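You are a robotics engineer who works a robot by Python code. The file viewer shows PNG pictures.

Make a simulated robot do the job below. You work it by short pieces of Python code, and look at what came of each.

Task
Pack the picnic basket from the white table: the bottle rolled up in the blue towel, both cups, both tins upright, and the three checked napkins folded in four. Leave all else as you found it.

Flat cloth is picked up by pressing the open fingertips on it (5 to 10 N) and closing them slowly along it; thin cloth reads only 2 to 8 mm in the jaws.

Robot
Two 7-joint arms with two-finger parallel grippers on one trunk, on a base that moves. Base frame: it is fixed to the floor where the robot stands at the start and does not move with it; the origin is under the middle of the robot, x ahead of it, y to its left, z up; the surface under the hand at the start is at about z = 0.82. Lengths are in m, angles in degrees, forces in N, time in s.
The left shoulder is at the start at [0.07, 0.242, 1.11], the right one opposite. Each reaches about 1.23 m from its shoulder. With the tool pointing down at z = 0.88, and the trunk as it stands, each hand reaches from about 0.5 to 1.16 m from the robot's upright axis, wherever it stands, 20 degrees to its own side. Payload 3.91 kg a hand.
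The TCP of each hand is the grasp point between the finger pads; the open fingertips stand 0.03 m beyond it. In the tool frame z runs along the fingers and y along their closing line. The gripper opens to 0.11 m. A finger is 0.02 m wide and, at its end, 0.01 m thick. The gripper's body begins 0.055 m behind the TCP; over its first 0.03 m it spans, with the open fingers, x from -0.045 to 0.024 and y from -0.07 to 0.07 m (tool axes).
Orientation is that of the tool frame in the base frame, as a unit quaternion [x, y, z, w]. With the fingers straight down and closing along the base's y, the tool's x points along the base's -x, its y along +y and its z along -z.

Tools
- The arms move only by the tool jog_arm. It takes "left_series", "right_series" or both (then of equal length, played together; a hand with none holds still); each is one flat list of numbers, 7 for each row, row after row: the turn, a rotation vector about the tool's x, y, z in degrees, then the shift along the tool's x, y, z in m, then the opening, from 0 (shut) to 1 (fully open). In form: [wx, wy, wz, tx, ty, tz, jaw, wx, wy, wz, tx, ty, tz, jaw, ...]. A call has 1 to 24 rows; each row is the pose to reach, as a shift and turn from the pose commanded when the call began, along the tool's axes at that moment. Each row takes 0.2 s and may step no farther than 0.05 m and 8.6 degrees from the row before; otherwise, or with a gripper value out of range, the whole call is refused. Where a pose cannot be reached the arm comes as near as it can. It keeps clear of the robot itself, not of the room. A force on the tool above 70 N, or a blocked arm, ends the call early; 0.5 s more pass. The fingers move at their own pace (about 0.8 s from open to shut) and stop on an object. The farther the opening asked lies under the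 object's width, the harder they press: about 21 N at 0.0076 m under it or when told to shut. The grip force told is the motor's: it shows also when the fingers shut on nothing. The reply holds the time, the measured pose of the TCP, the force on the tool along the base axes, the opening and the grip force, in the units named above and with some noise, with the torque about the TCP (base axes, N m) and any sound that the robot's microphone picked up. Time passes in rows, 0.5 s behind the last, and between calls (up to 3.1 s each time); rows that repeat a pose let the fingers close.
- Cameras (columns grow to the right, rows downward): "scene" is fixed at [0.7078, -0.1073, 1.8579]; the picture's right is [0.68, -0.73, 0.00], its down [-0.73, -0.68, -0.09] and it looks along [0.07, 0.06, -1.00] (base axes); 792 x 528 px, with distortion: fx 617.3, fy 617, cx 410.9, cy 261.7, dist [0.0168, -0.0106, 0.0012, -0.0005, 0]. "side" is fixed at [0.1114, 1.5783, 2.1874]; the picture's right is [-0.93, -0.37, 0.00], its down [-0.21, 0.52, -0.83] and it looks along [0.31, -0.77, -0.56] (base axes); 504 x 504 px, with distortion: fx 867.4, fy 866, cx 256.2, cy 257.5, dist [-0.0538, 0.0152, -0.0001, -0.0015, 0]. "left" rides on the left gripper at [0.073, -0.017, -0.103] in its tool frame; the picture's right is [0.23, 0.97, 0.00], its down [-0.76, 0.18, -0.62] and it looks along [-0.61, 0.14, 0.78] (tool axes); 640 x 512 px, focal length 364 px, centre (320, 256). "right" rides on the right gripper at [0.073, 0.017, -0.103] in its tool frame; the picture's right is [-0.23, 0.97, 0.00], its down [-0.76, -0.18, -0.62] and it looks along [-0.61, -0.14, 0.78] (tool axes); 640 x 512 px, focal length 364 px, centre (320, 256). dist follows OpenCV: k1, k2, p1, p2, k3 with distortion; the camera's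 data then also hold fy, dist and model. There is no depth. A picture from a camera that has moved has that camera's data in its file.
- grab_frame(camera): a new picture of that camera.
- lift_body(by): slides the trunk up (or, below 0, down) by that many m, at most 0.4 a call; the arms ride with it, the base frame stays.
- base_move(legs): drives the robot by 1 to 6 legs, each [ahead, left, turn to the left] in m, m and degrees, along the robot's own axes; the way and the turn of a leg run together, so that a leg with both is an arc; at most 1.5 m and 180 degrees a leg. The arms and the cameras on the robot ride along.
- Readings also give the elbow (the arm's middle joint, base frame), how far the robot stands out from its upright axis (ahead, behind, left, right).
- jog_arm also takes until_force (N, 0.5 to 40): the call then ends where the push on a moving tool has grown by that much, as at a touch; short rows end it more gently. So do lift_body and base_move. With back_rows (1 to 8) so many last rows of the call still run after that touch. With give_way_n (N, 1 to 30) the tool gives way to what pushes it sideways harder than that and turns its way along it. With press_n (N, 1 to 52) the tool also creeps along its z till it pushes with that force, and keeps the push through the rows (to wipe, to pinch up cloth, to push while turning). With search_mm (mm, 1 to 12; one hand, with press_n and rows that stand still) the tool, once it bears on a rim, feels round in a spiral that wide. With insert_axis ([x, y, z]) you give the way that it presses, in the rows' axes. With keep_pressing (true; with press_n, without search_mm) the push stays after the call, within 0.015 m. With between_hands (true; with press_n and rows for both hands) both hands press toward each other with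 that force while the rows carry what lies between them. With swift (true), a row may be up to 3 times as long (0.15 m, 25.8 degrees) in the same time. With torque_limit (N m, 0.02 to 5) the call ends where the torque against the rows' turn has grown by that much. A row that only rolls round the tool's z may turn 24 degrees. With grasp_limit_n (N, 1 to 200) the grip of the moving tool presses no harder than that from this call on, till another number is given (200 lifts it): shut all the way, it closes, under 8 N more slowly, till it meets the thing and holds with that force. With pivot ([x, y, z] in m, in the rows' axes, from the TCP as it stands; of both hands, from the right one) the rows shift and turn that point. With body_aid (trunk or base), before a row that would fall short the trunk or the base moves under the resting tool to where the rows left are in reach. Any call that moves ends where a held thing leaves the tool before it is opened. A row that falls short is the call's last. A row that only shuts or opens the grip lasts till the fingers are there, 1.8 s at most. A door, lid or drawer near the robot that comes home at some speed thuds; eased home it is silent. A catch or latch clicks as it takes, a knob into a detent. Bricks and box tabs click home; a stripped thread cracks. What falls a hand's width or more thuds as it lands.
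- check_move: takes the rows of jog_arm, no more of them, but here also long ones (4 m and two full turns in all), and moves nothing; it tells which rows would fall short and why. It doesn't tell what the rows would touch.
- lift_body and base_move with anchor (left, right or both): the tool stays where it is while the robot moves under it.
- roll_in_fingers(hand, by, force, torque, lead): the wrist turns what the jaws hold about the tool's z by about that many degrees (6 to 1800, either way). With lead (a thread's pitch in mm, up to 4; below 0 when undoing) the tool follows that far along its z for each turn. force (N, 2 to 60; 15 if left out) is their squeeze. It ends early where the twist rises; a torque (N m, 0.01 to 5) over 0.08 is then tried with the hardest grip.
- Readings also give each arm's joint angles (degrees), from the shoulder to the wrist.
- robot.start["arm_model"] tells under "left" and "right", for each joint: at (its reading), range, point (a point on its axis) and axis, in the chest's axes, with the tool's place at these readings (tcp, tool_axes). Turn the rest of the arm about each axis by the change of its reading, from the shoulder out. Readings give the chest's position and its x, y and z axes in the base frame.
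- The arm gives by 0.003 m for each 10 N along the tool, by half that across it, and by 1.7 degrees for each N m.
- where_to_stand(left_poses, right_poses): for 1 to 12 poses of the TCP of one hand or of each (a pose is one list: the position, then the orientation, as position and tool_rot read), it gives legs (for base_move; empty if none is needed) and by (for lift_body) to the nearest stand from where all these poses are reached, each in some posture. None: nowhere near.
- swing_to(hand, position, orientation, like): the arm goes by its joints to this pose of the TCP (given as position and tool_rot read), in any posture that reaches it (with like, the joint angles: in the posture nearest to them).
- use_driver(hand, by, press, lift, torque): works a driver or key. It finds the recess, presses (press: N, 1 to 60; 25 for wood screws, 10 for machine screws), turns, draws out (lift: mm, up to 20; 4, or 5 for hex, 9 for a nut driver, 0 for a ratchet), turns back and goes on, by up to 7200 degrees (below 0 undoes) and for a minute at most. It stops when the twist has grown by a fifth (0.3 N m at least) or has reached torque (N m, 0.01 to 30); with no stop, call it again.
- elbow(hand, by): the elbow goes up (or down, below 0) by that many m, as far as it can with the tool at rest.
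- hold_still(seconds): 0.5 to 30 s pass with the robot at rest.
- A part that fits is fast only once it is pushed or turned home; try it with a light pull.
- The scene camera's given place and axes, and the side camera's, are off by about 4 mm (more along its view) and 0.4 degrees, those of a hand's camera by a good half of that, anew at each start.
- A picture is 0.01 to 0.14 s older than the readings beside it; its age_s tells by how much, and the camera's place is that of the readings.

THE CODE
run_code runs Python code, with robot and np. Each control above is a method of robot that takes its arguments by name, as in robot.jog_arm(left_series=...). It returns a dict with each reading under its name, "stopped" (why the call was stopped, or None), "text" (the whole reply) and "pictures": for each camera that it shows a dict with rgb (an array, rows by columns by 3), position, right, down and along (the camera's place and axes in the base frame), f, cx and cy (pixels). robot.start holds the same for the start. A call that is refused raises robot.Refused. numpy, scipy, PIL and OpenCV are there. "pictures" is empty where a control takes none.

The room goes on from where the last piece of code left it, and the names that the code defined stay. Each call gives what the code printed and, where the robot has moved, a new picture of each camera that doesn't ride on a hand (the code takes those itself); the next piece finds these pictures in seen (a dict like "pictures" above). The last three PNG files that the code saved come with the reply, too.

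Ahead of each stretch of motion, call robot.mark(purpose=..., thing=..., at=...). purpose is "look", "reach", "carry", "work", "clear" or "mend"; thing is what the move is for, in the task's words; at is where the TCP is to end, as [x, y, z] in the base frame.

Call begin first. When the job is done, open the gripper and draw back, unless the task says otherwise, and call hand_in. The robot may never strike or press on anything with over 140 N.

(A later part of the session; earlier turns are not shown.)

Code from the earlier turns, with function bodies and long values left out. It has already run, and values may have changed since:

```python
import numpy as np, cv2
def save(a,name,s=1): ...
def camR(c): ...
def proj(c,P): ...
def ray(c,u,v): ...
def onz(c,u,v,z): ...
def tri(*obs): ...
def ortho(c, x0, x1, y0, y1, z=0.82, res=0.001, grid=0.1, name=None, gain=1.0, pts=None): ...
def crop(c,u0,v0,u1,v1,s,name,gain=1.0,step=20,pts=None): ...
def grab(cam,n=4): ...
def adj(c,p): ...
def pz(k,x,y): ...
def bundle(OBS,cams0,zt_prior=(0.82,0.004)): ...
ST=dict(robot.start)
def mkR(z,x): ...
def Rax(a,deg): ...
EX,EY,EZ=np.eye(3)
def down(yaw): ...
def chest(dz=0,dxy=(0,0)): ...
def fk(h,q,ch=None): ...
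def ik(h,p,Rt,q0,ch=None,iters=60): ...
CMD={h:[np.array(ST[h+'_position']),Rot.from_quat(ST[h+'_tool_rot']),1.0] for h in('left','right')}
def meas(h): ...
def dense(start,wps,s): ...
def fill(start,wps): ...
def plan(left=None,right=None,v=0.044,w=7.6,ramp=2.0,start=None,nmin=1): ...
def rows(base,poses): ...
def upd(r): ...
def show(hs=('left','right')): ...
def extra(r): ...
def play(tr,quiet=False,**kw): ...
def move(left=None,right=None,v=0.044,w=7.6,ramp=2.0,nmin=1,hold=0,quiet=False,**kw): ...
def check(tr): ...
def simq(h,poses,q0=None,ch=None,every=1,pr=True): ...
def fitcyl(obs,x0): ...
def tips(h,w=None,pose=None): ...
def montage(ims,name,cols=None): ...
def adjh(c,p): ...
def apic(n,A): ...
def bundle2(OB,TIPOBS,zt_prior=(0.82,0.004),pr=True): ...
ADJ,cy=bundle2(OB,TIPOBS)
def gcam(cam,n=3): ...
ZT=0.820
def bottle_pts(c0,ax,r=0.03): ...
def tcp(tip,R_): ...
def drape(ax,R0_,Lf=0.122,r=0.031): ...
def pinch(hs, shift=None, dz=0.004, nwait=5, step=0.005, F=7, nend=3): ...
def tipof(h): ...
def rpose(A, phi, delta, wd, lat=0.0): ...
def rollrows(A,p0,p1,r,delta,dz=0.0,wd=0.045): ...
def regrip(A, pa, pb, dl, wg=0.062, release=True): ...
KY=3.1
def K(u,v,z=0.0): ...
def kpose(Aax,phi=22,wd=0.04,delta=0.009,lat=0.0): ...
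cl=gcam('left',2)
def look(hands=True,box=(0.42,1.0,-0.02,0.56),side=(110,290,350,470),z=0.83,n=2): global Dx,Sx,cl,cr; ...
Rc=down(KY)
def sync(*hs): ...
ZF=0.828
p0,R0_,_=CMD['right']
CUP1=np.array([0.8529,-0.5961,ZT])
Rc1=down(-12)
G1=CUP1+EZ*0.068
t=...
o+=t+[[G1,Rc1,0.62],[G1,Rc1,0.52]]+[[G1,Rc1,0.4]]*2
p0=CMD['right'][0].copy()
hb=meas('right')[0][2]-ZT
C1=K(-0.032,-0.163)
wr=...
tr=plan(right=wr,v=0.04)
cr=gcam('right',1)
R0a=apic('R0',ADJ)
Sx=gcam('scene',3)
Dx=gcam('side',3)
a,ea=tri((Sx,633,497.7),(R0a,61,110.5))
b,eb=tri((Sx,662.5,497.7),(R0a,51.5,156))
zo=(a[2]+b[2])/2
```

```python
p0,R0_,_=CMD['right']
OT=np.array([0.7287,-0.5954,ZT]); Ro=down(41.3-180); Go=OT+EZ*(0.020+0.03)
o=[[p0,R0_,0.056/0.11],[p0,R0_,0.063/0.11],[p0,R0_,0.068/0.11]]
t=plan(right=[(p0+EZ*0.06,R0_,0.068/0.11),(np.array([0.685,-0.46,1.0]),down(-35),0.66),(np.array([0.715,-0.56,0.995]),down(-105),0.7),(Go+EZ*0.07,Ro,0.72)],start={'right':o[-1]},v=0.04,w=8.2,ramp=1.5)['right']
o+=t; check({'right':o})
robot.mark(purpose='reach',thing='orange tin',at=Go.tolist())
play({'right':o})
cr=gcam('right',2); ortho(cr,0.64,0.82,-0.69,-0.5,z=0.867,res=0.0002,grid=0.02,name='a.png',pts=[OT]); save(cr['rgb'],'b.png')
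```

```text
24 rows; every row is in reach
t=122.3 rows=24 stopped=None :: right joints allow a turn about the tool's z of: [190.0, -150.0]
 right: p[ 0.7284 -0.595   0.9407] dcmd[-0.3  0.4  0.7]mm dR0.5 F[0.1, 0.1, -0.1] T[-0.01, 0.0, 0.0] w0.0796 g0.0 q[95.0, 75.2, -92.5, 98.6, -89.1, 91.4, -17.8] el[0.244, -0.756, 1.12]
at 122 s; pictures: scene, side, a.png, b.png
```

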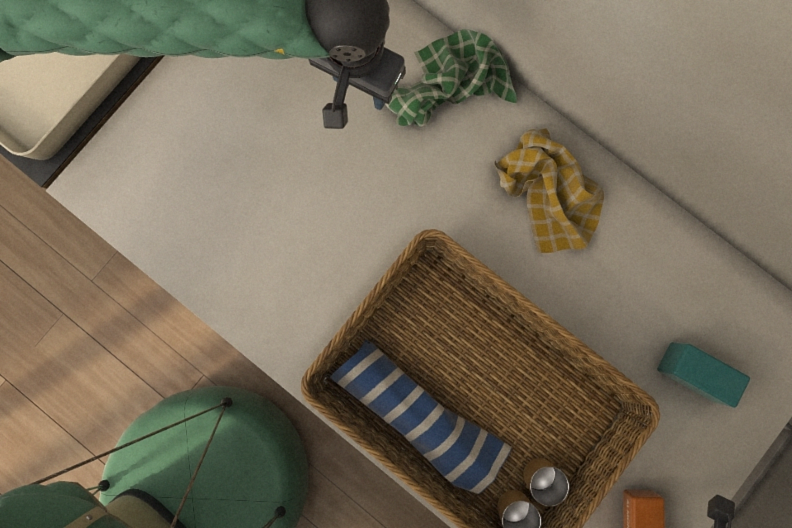

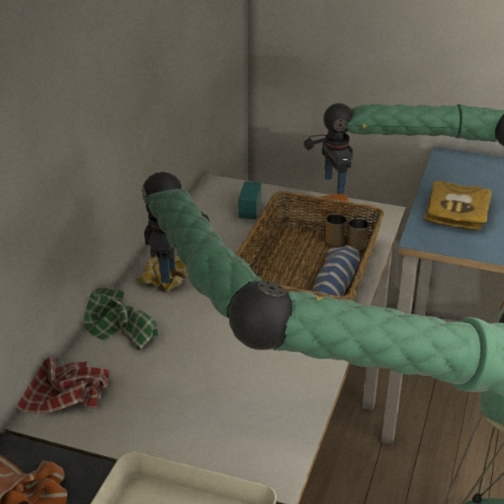

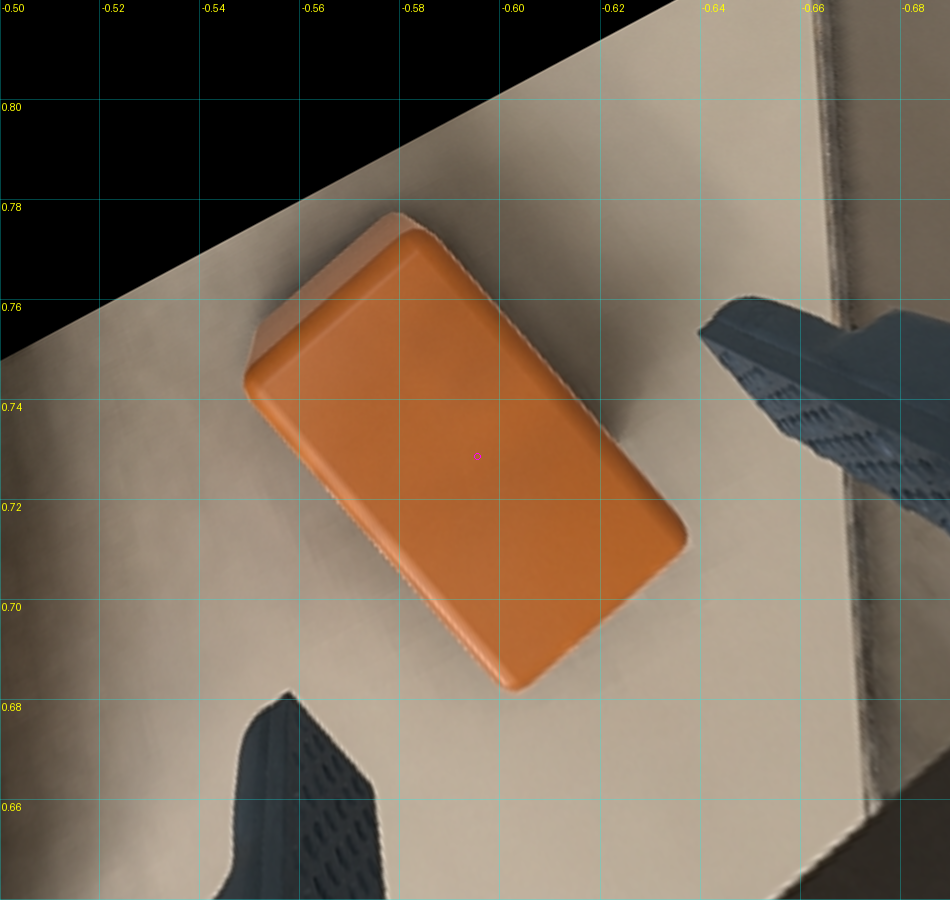

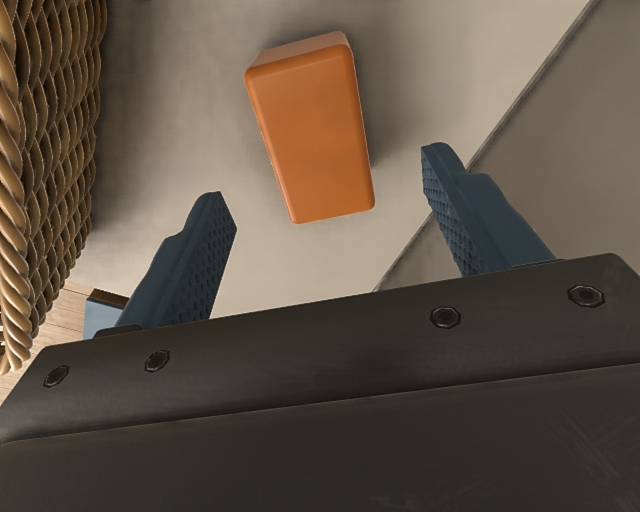

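```python
OT=np.array([0.7280,-0.5935,ZT]); Go=OT+EZ*0.050
o=plan(right=[(Go,Ro,0.62)],v=0.016,ramp=1.5)['right']+[[Go,Ro,0.5],[Go,Ro,0.42]]+[[Go,Ro,0.33]]*2
robot.mark(purpose='reach',thing='orange tin',at=Go.tolist())
play({'right':o})
if 0.042<ST['right_width']<0.054:
    hb=meas('right')[0][2]-ZT; Rp=down(KY-180)
    T1=K(0.083,-0.097); T1[2]=ZF+hb
    wr=[(Go+[0,0,0.10],),(np.array([0.74,-0.545,1.015]),down(-148)),(np.array([T1[0]-0.006,T1[1]-0.04,1.015]),down(-172)),(T1+EZ*0.08,Rp),(T1+EZ*0.005,)]
    tr=plan(right=wr,v=0.04); check(tr)
    robot.mark(purpose='carry',thing='orange tin',at=T1.tolist())
    r=play(tr)
    if not r['stopped']:
        r=move(right=[(T1-EZ*0.006,)],v=0.004,ramp=1,until_force=3)
        print('floor',meas('right')[0][2]-hb)
cr=gcam('right',1); save(cr['rgb'],'a.png',1.2)
```

```text
t=125.1 rows=10 stopped=None :: right joints allow a turn about the tool's z of: [190.0, -150.0]
 right: p[ 0.7281 -0.5936  0.8699] dcmd[ 0.1 -0.1 -0.1]mm dR0.5 F[-0.1, -0.2, 0.0] T[0.05, 0.03, -0.01] w0.0498 g21.1 q[89.6, 75.1, -93.5, 98.5, -91.0, 85.3, -17.8] el[0.245, -0.756, 1.103]
14 rows; every row is in reach
t=128.4 rows=14 stopped=None :: right joints allow a turn about the tool's z of: [130.0, -210.0]
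 right: p[ 0.7816 -0.3571  0.884 ] dcmd[-0.0242  0.2695  1.1   ]mm dR0.6 F[-0.2, -0.1, -1.3] T[0.01, -0.04, -0.01] w0.0496 g21.3 q[91.0, 57.9, -94.0, 102.7, -90.9, 86.0, 41.5] el[0.389, -0.681, 1.111]
t=129.7 rows=4 stopped=stopped in row 4 (right hand): the force on the tool changed by as much as was asked; the commanded pose now lies on the row's line, as far along as the tool got :: right joints allow a turn about the tool's z of: [130.0, -210.0] | stopped in row 4 (right hand): the force on the tool changed by as much as was asked; the commanded pose now lies on the row's line, as far along as the tool got
 right: p[ 0.7817 -0.3575  0.8779] dcmd[0. 0. 0.]mm dR0.0 F[0.2, 0.1, -0.3] T[-0.09, -0.08, -0.01] w0.0496 g20.7 q[90.5, 57.8, -94.0, 102.6, -91.3, 85.7, 41.5] el[0.389, -0.681, 1.109]
floor 0.828
at 130 s; pictures: scene, side, a.png
```

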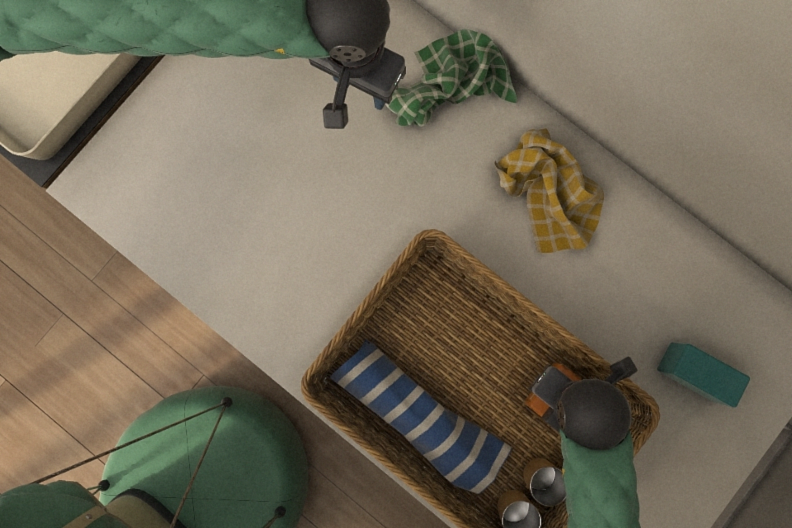

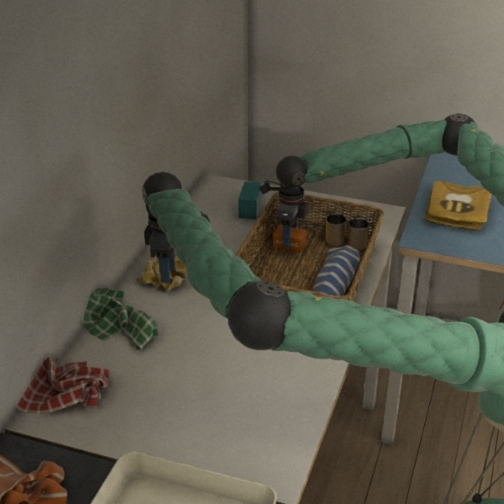

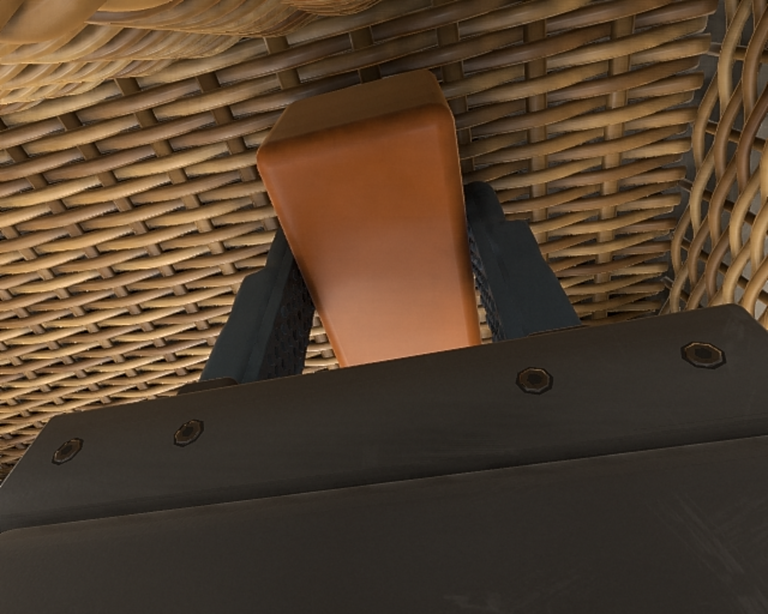

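```python
p0,R0_,_=CMD['right']
TT=np.array([0.9658,-0.511,ZT]); Rt=down(-77); Gt=TT+EZ*(0.040+0.03)
o=[[p0,R0_,0.049/0.11],[p0,R0_,0.057/0.11],[p0,R0_,0.064/0.11]]
t=plan(right=[(p0+EZ*0.075,R0_,0.066/0.11),(np.array([0.83,-0.40,1.0]),down(-145),0.68),(np.array([0.93,-0.485,0.995]),down(-97),0.72),(Gt+EZ*0.07,Rt,0.74)],start={'right':o[-1]},v=0.04,w=8.2,ramp=1.5)['right']
o+=t; check({'right':o})
robot.mark(purpose='reach',thing='teal tin',at=Gt.tolist())
play({'right':o})
cr=gcam('right',2); ortho(cr,0.88,1.06,-0.61,-0.41,z=0.888,res=0.0002,grid=0.02,name='a.png',pts=[TT]); save(cr['rgb'],'b.png')
```

```text
19 rows; every row is in reach
t=134.2 rows=19 stopped=None :: right joints allow a turn about the tool's z of: [260.0, -80.0]
 right: p[ 0.9648 -0.5123  0.9601] dcmd[-1.  -1.3  0.1]mm dR0.2 F[-0.1, 0.0, 0.0] T[0.0, -0.03, 0.0] w0.0797 g0.0 q[93.5, 47.2, -90.0, 63.5, -89.3, 93.0, -86.5] el[0.464, -0.614, 1.133]
at 134 s; pictures: scene, side, a.png, b.png
```

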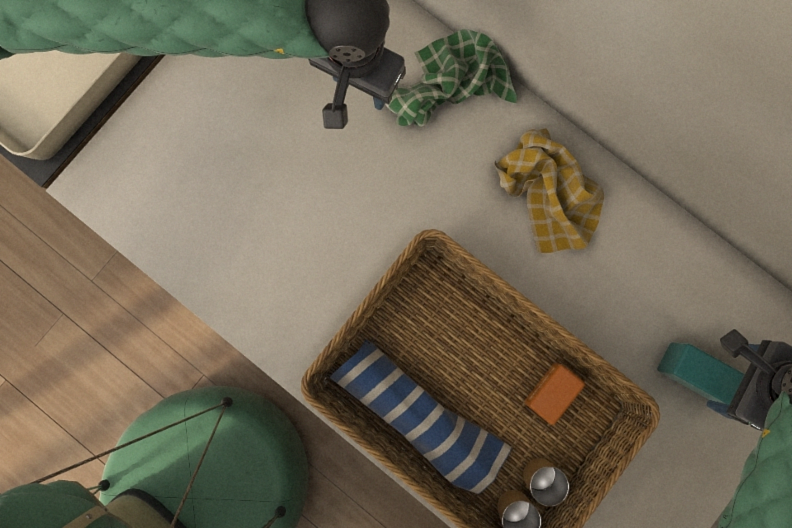

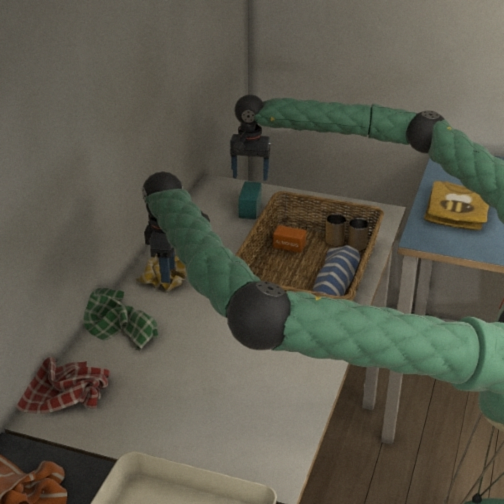

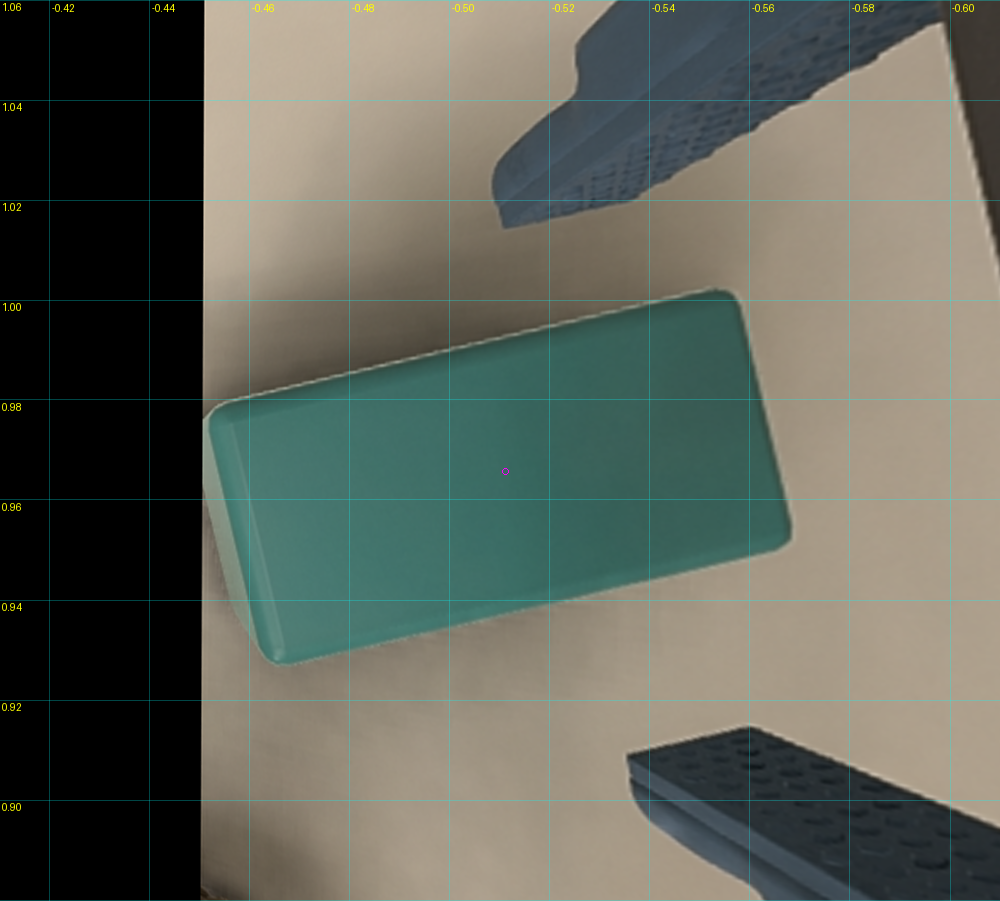

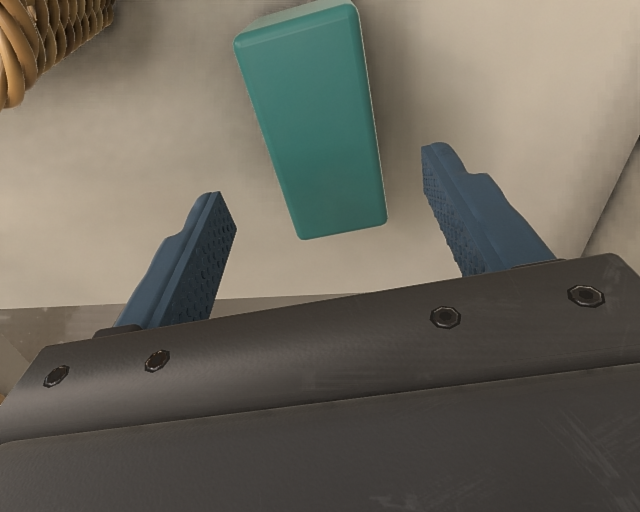

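```python
TT=np.array([0.9650,-0.5098,ZT]); Gt=TT+EZ*0.073
o=plan(right=[(Gt,Rt,0.66)],v=0.016,ramp=1.5)['right']+[[Gt,Rt,0.54],[Gt,Rt,0.46]]+[[Gt,Rt,0.35]]*2
robot.mark(purpose='reach',thing='teal tin',at=Gt.tolist())
play({'right':o})
if 0.046<ST['right_width']<0.057:
    hb=meas('right')[0][2]-ZT; Rp=down(KY)
    T2=K(0.069,-0.1645); T2[2]=ZF+hb
    wr=[(Gt+[-0.003,0,0.10],down(-72)),(np.array([0.91,-0.485,1.04]),down(-48)),(np.array([T2[0]+0.02,T2[1]-0.005,1.04]),down(-5)),(T2+EZ*0.10,Rp),(T2+EZ*0.06,),(T2+EZ*0.005,)]
    tr=plan(right=wr,v=0.036); check(tr)
    robot.mark(purpose='carry',thing='teal tin',at=T2.tolist())
    r=play(tr)
    if not r['stopped']:
        r=move(right=[(T2-EZ*0.006,)],v=0.004,ramp=1,until_force=3.5)
        print('floor',meas('right')[0][2]-hb)
cr=gcam('right',1); save(cr['rgb'],'a.png',1.2)
Dx=gcam('side',4); crop(Dx,250,190,390,290,8,'b.png',1.5)
```

```text
t=137.0 rows=10 stopped=None :: right joints allow a turn about the tool's z of: [260.0, -80.0]
 right: p[ 0.9643 -0.5107  0.8931] dcmd[-0.7 -0.9  0.1]mm dR0.3 F[-0.8, 0.4, 0.7] T[0.0, -0.05, -0.01] w0.0547 g20.5 q[89.3, 47.4, -90.4, 64.0, -90.5, 88.6, -86.2] el[0.464, -0.615, 1.104]
18 rows; every row is in reach
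t=141.1 rows=18 stopped=None :: right joints allow a turn about the tool's z of: [310.0, -20.0]
 right: p[ 0.7702 -0.4253  0.9057] dcmd[-1.095   0.2278 -0.4   ]mm dR0.5 F[-0.2, 0.5, -2.3] T[-0.06, -0.04, 0.0] w0.0547 g20.8 q[90.5, 63.1, -91.0, 102.1, -90.4, 89.1, -143.6] el[0.347, -0.708, 1.11]
t=142.3 rows=4 stopped=stopped in row 4 (right hand): the force on the tool changed by as much as was asked; the commanded pose now lies on the row's line, as far along as the tool got :: right joints allow a turn about the tool's z of: [310.0, -20.0] | stopped in row 4 (right hand): the force on the tool changed by as much as was asked; the commanded pose now lies on the row's line, as far along as the tool got
 right: p[ 0.771  -0.4252  0.9012] dcmd[0. 0. 0.]mm dR0.0 F[0.0, 0.1, -2.5] T[-0.01, -0.01, 0.0] w0.0547 g21.2 q[90.1, 63.1, -90.9, 102.1, -90.6, 88.8, -143.7] el[0.348, -0.708, 1.108]
floor 0.8281
at 142 s; pictures: scene, side, a.png, b.png
```

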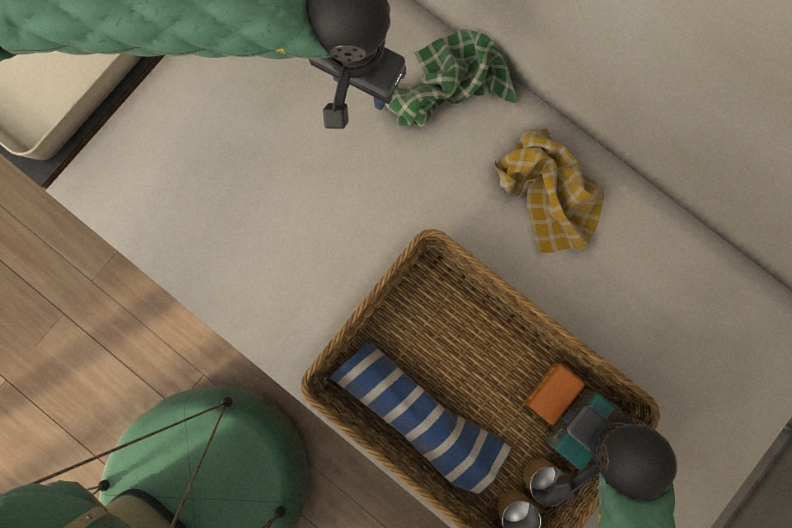

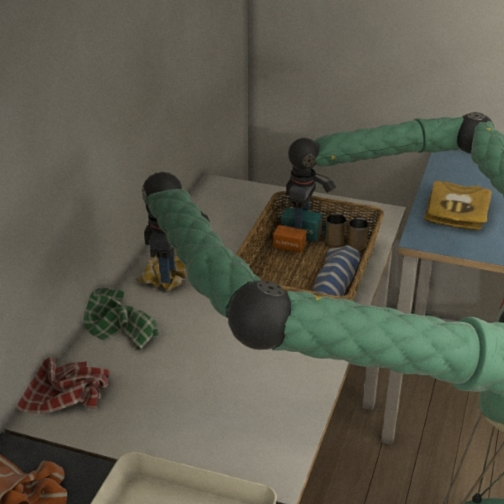

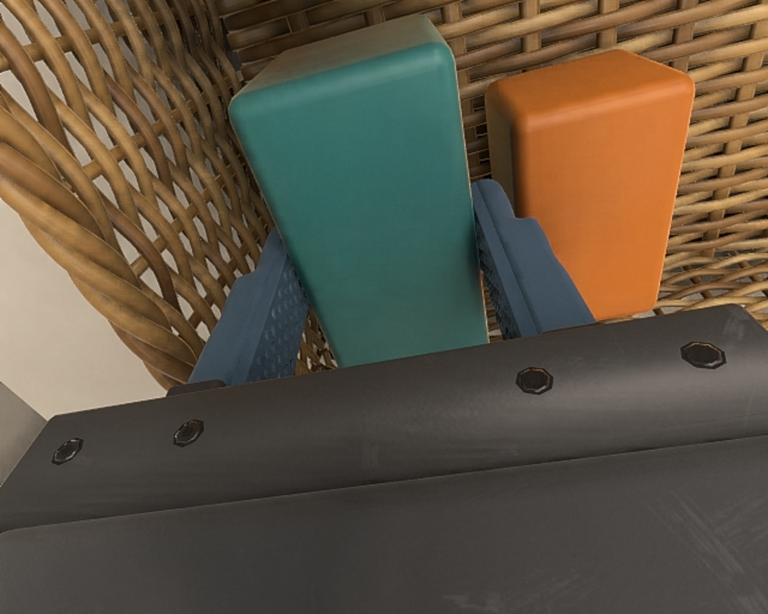

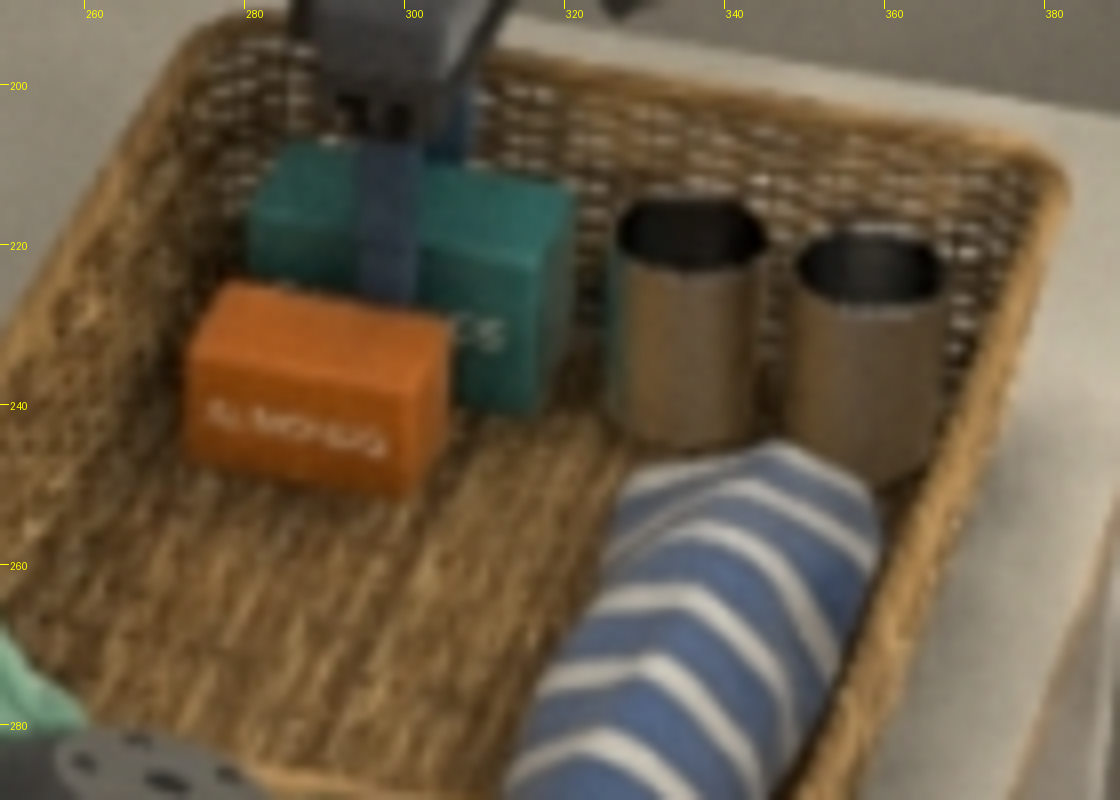

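```python
Lg=gcam('left',4); Sx=gcam('scene',6); Dx=gcam('side',6)
I=crop(Lg,80,90,320,300,6,'c1.png',1.5)
crop(Sx,365,15,530,140,9,'c2.png',1.5,step=10)
crop(Dx,75,280,170,355,14,'c3.png',1.6,step=10)
```

```text
at 142 s; pictures: c1.png, c2.png, c3.png
```

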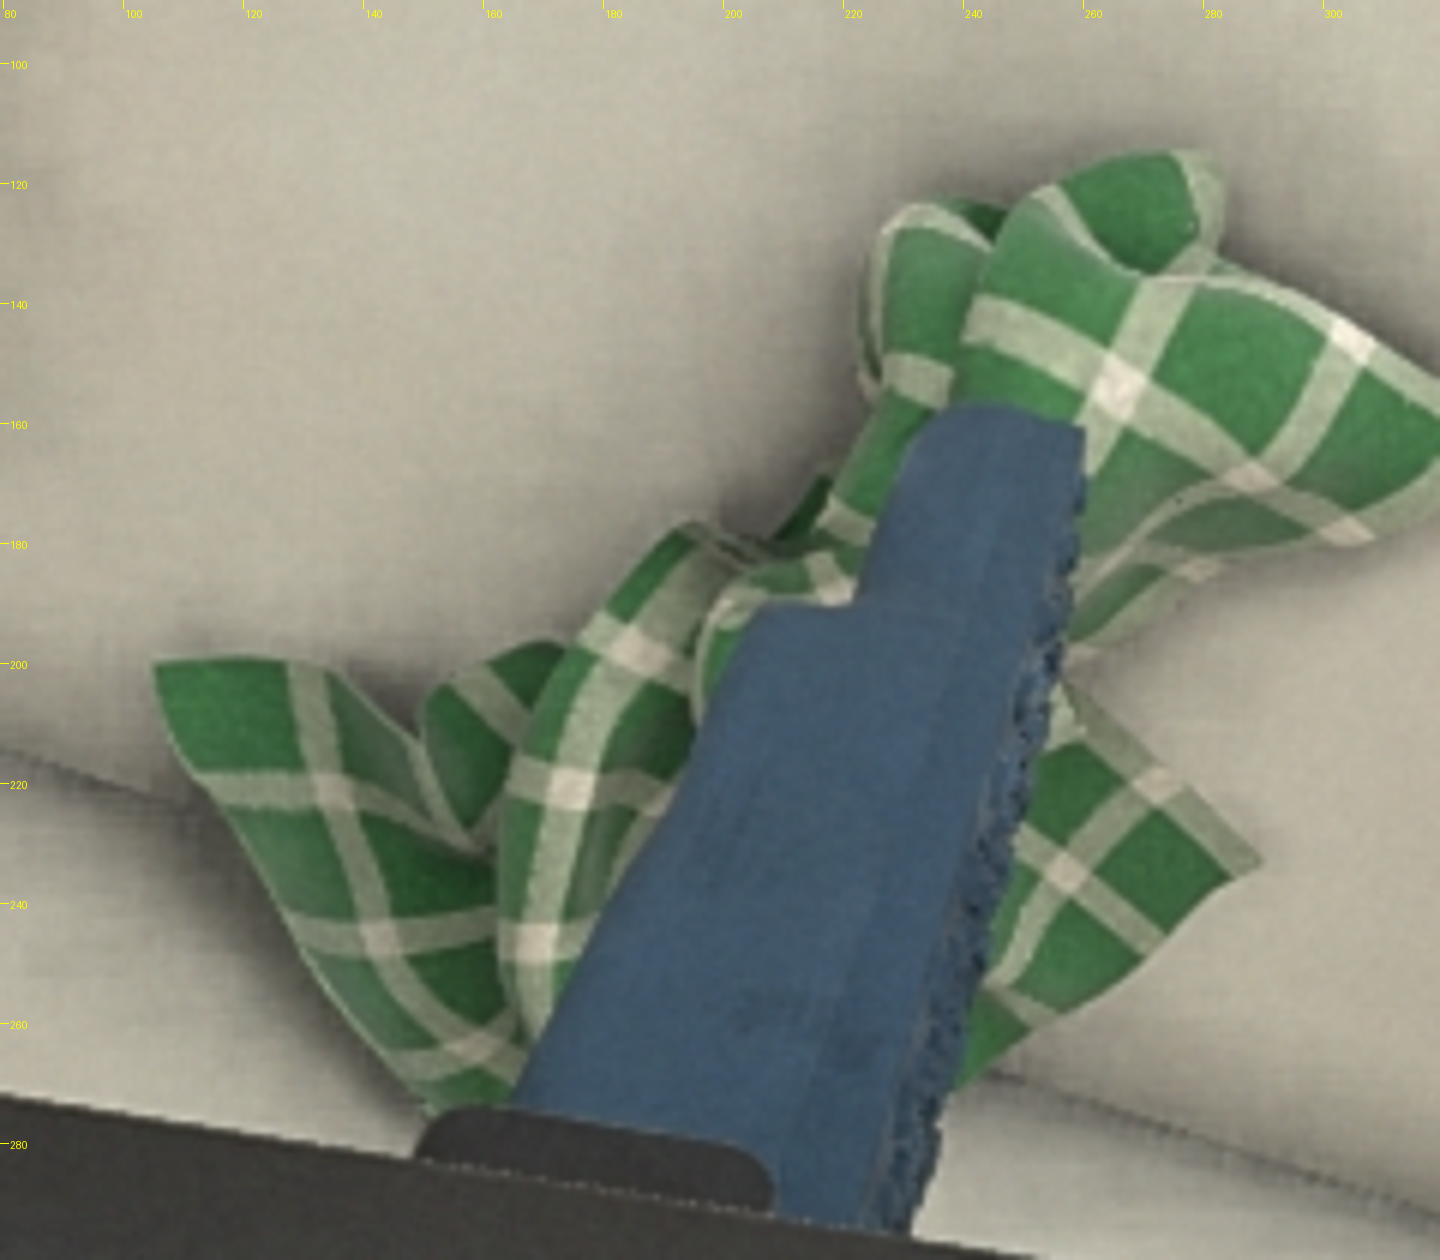

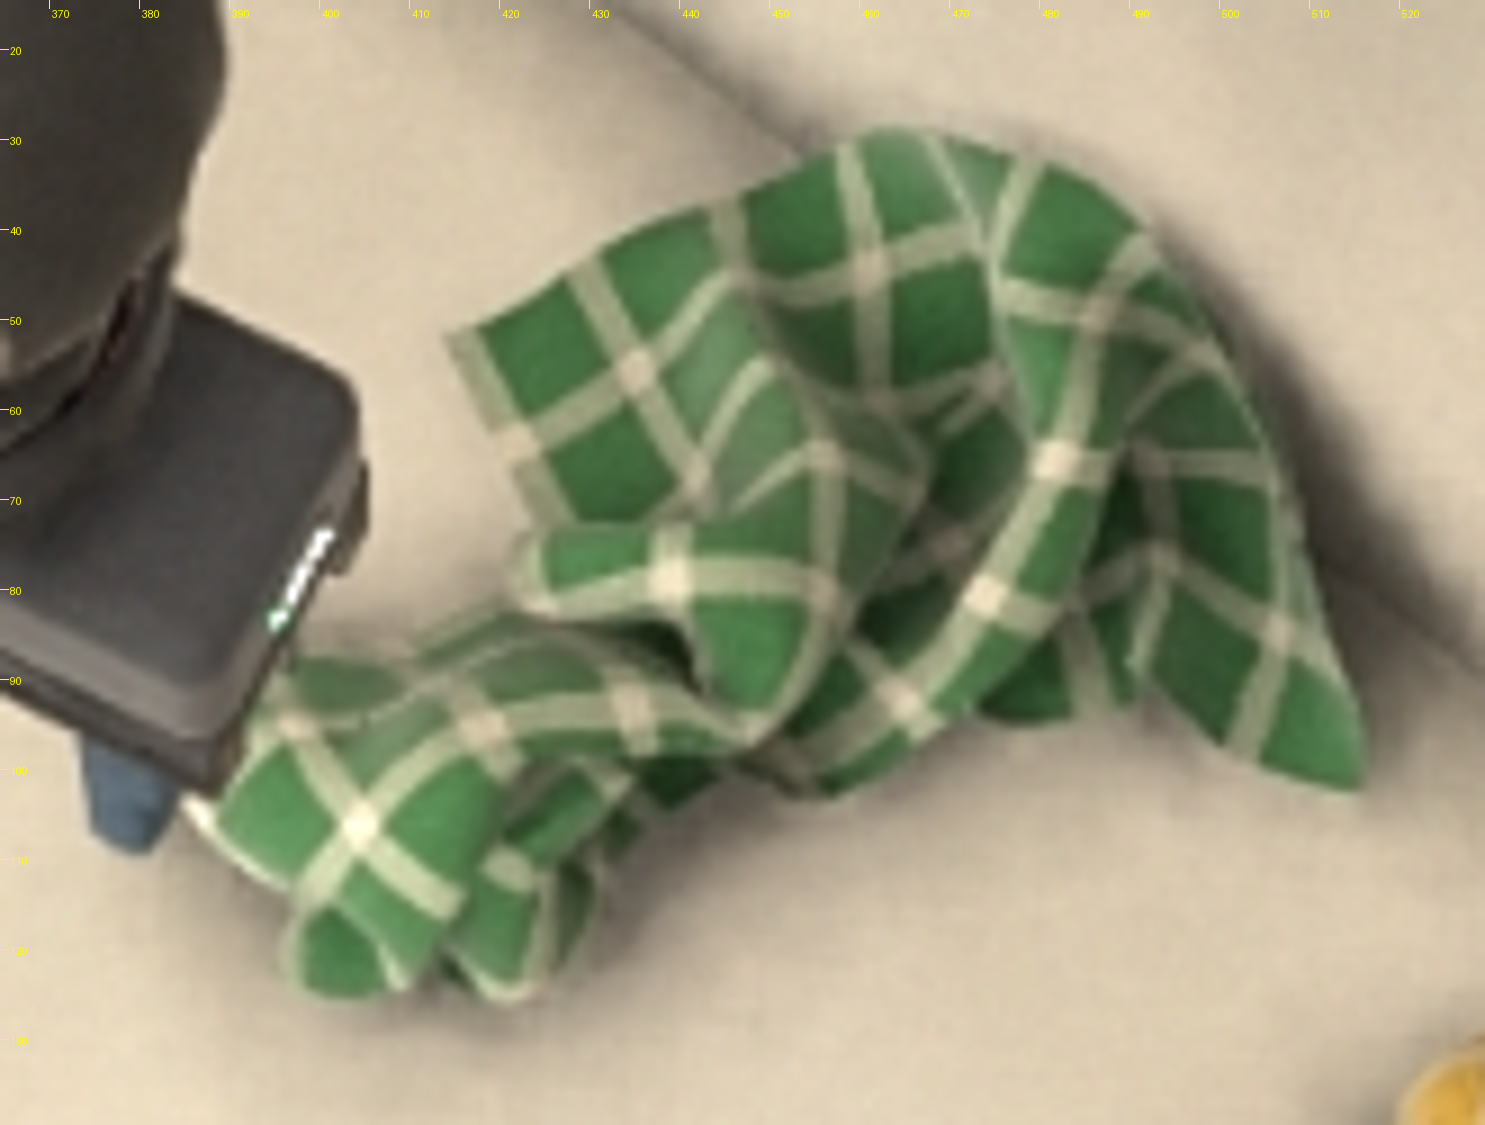

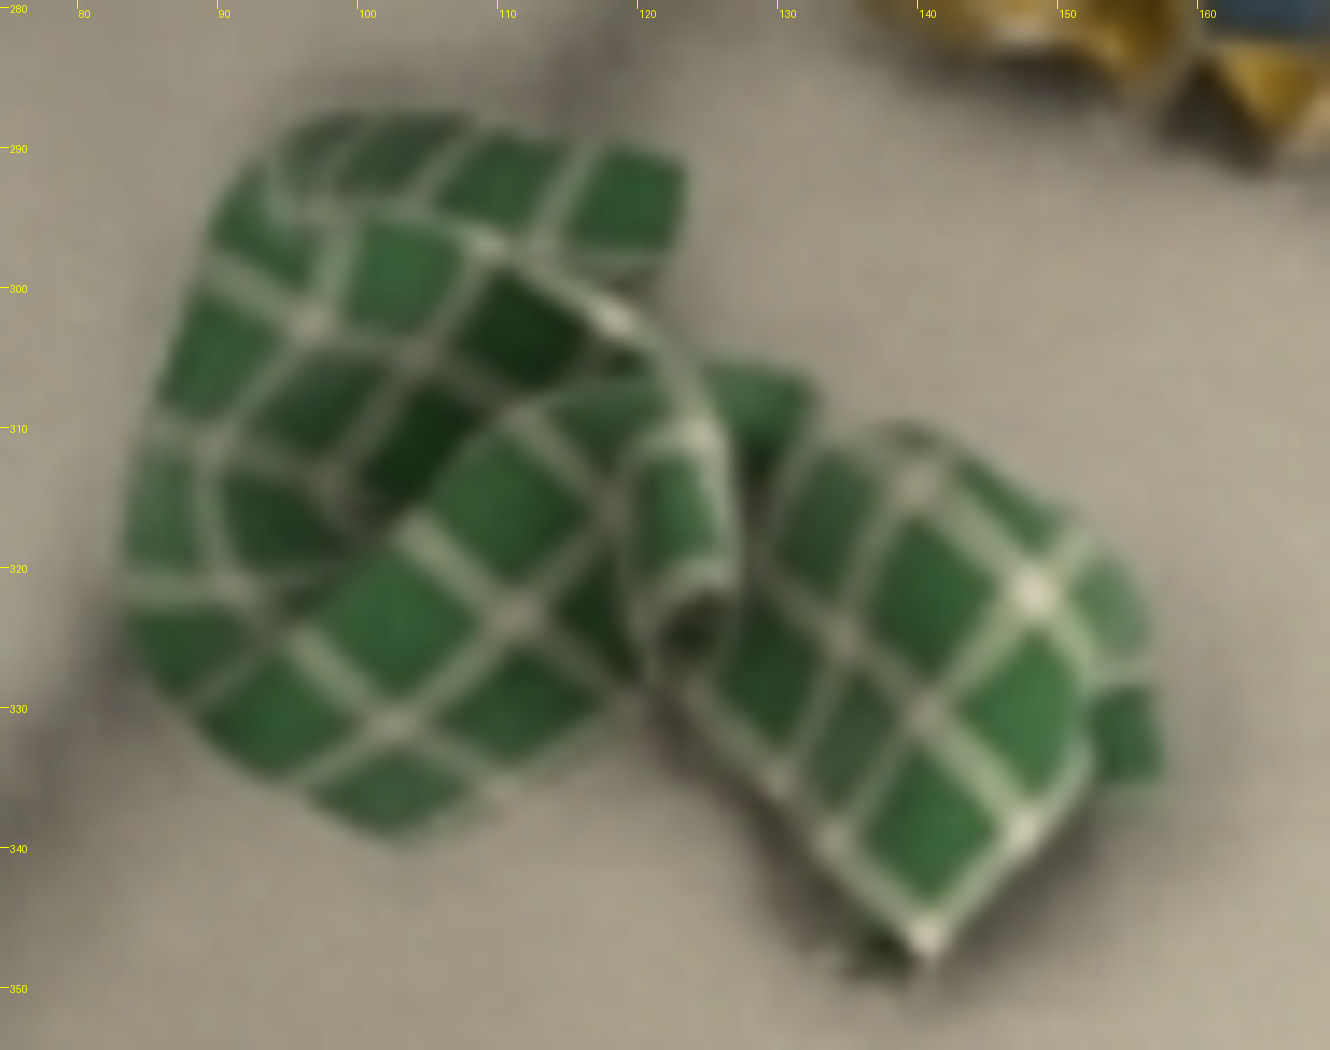

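```python
def T3(name,s=None,d=None,l=None,r=None,L_=None,R_=None):
    ob=[]
    if s: ob.append((Sx,*s))
    if d: ob.append((Dx,*d))
    if l: ob.append((L_ or cl,*l))
    if r: ob.append((R_ or cr,*r))
    P,e=tri(*ob); print(name,P,[k.tolist() for k in e]); return P
cl=Lg
G2=T3('G2',(413.5,51.5),(103,340.5),(290.5,233))
G2a=T3('G2 x11',(435,55.5),(102.3,331),(257,235.5))
G2b=T3('G2 border1',(421.5,63.5),(110,335.5),(273,221))
G2c=T3('G2 edge1',(429,44),(95.5,335.5),(272.5,247.5))
G3=T3('G3',(516,102),(123.3,291),(104.5,200))
G3a=T3('G3 x11',(506.5,85),(113,297.5),(135,221.5))
G3b=T3('G3 e-side1',(502.5,98.5),None,(130,199))
G3c=T3('G3 e-wall1',(512,87.5),(116.5,289.5),(113,221))
G3d=T3('G3 e-wall2',(506,67),(109,288),(128,244))
G1a=T3('G1 x',(404.3,106),(148.3,322),(265.5,154.5))
print(np.linalg.norm(G2b-G2a),np.linalg.norm(G2c-G2a),np.linalg.norm(G2-G2b),np.linalg.norm(G3-G3a),np.linalg.norm(G3c-G3d))
print(onz(Sx,440,33,0.82),onz(Sx,525,88,0.82))
```

```text
G2 [1.0617 0.2017 0.8234] [[-0.1, -0.0], [0.3, 0.2], [-0.6, 0.7]]
G2 x11 [1.0825 0.1693 0.8227] [[0.1, -0.3], [0.3, 0.1], [-0.1, 0.1]]
G2 border1 [1.056  0.1774 0.8225] [[-0.0, -0.4], [0.4, 0.2], [-0.5, 0.2]]
G2 edge1 [1.0899 0.1913 0.8231] [[-0.4, -0.1], [-0.0, 0.0], [-0.6, -0.1]]
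G3 [1.1125 0.0085 0.8273] [[-0.0, 0.3], [0.1, 0.1], [-0.1, 0.8]]
G3 x11 [1.1253 0.0415 0.8259] [[-0.1, -0.1], [-0.0, -0.0], [-0.2, -0.3]]
G3 e-side1 [1.1043 0.0306 0.8196] [[0.0, 0.5], [0.3, 0.6]]
G3 e-wall1 [1.1204 0.0273 0.8441] [[0.5, 0.8], [0.2, -0.2], [1.9, 1.0]]
G3 e-wall2 [1.1279 0.0527 0.8645] [[0.1, 3.6], [-0.5, -0.3], [2.8, 3.7]]
G1 x [0.9686 0.1375 0.8625] [[0.1, 0.0], [-0.0, -0.1], [0.3, -0.2]]
0.027792901486017527 0.02319809634924429 0.025025394964798917 0.03541906185162534 0.033414158097546685
[1.1193 0.1908 0.82  ] [1.1453 0.0147 0.82  ]
at 142 s; pictures: none, as the robot has not moved
```

```python
def hdir(a): return np.array([np.cos(np.radians(a)),np.sin(np.radians(a)),0])
def tilted(yaw,t): return down(yaw)*Rax(EY,-t)    # fingertips ahead, wrist toward the camera side
print(tilted(28.5,17).apply([0,0,1]))
sync('left')
bis=hdir(-61.5); Rg2=tilted(28.5,17); w0=0.034
cG=np.array([1.0617,0.2017,ZT+0.002])+bis*(0.014+(w0+0.003)/2)
# lowest fingertip edge (tool +x side is higher/lower) is put on the bisector
lowx=min((0.01,-0.01),key=lambda s:Rg2.apply([s,0,0])[2]); print(lowx)
tipG=cG-Rg2.apply([lowx*0.6,0,0]); tipG[2]=ZT+0.002+0.01*np.sin(np.radians(17))
PG=tcp(tipG,Rg2)
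p0,R0_,_=CMD['right']; p0=p0-EZ*0.0006
o=[[p0,R0_,0.052/0.11],[p0,R0_,0.058/0.11],[p0,R0_,0.0625/0.11]]
t=plan(right=[(p0+EZ*0.05,R0_,0.0625/0.11),(np.array([0.765,-0.39,1.02]),down(0),0.55),(np.array([0.74,-0.22,1.07]),down(-15),0.5)],start={'right':o[-1]},v=0.04)['right']
Rrows=o+t
Lrows=plan(left=[(tcp(tipG+[-0.025,0,0.10],Rg2),Rg2,w0/0.11),(tcp(tipG+EZ*0.03,Rg2),Rg2,w0/0.11)],nmin=len(Rrows))['left']
tr={'left':Lrows,'right':Rrows}; check(tr)
robot.mark(purpose='reach',thing='green checked napkin',at=PG.tolist())
play(tr)
cl=gcam('left',2)
def fpts(tip,R_,w): return [tip+R_.apply([sx*0.01,sy*(w/2+0.0015+k),0]) for sx in(-1,1) for sy in(-1,1) for k in(0,0.01)]
crop(cl,120,0,520,320,3,'a.png',1.4,pts=fpts(tipG,Rg2,w0)+[G2])
```

```text
[ 0.2569  0.1395 -0.9563]
0.01
13 rows; every row is in reach
t=145.4 rows=13 stopped=None :: left joints allow a turn about the tool's z of: [50.0, -290.0] | right joints allow a turn about the tool's z of: [280.0, -60.0]
 left: p[1.0743 0.1717 0.8839] dcmd[-0.2419  0.0089  0.2871]mm dR0.3 F[-0.1, 0.4, 0.2] T[-0.04, -0.01, -0.01] w0.0345 g0.0 q[99.0, 19.4, -114.1, 57.2, -87.6, 69.8, -112.8] el[0.587, 0.39, 1.175]
 right: p[ 0.739  -0.2207  1.0705] dcmd[-1.  -0.7  0.5]mm dR0.3 F[-0.3, 0.1, -0.1] T[-0.01, -0.06, 0.0] w0.0564 g0.0 q[100.7, 48.9, -85.9, 107.7, -80.3, 99.1, -105.3] el[0.446, -0.626, 1.182]
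at 145 s; pictures: scene, side, a.png
```

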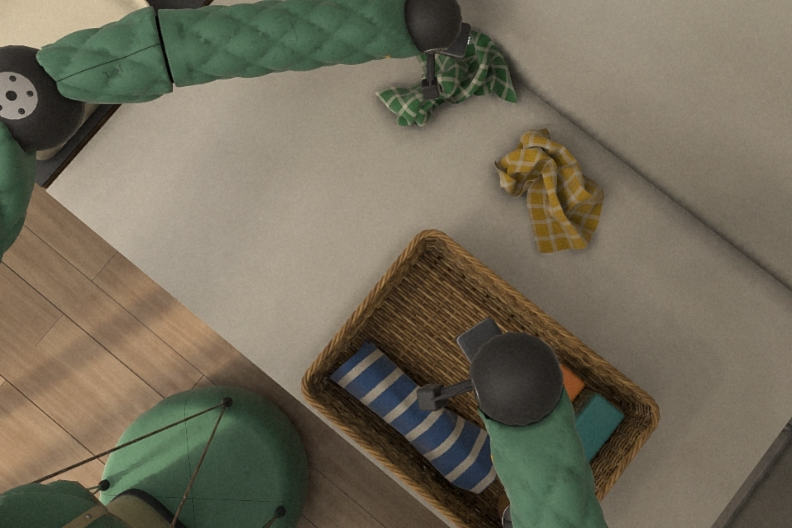

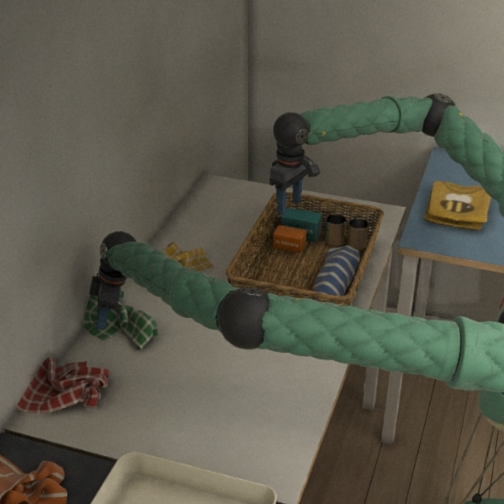

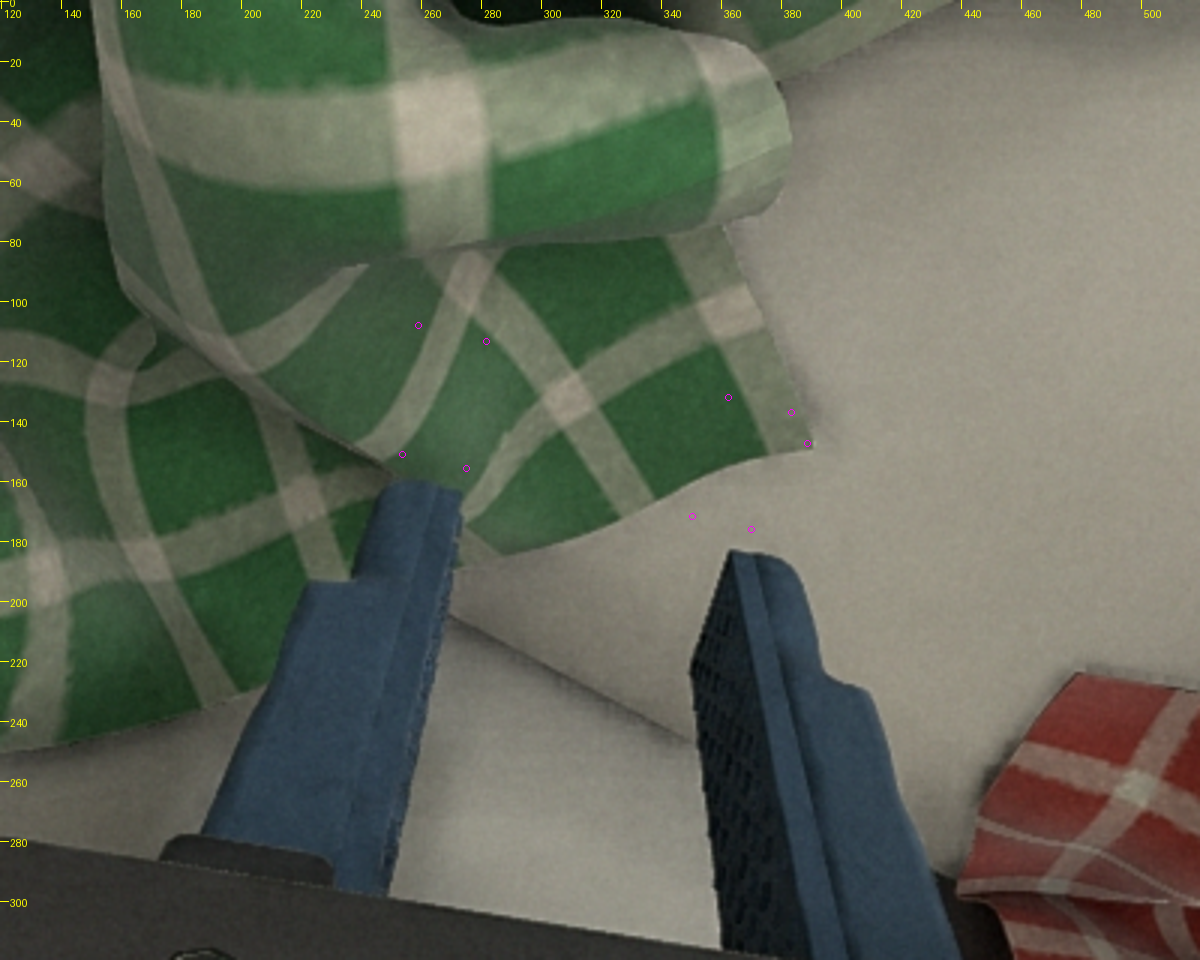

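```python
def pinch2(tg,F=7,nwait=4,step=0.005,nend=3,vdown=0.012):
    # tg[h]=(fingertip middle at touch, shift while closing); comes down from the present pose, then presses and closes
    pre={h:[(tcp(tg[h][0]+EZ*0.005,CMD[h][1]),)] for h in tg}
    r=move(**pre,v=vdown,ramp=1,quiet=True)
    if r['stopped']: return r
    return pinch(tuple(tg),{h:tg[h][1] for h in tg},dz=0.002,nwait=nwait,step=step,F=F,nend=nend)
robot.mark(purpose='reach',thing='green checked napkin',at=PG.tolist())
r=pinch2({'left':(tipG,-bis*0.012)})
cl=gcam('left',1); crop(cl,120,0,520,320,3,'a.png',1.4)
```

```text
t=149.1 rows=12 stopped=None :: left joints allow a turn about the tool's z of: [50.0, -280.0]
 left: p[1.0711 0.1836 0.8532] dcmd[0. 0. 0.]mm dR0.0 F[0.7, -1.0, 7.2] T[-0.06, 0.03, 0.01] w0.0024 g3.1 q[97.3, 20.3, -114.4, 57.7, -88.8, 67.9, -112.3] el[0.587, 0.398, 1.159]
at 149 s; pictures: scene, side, a.png
```

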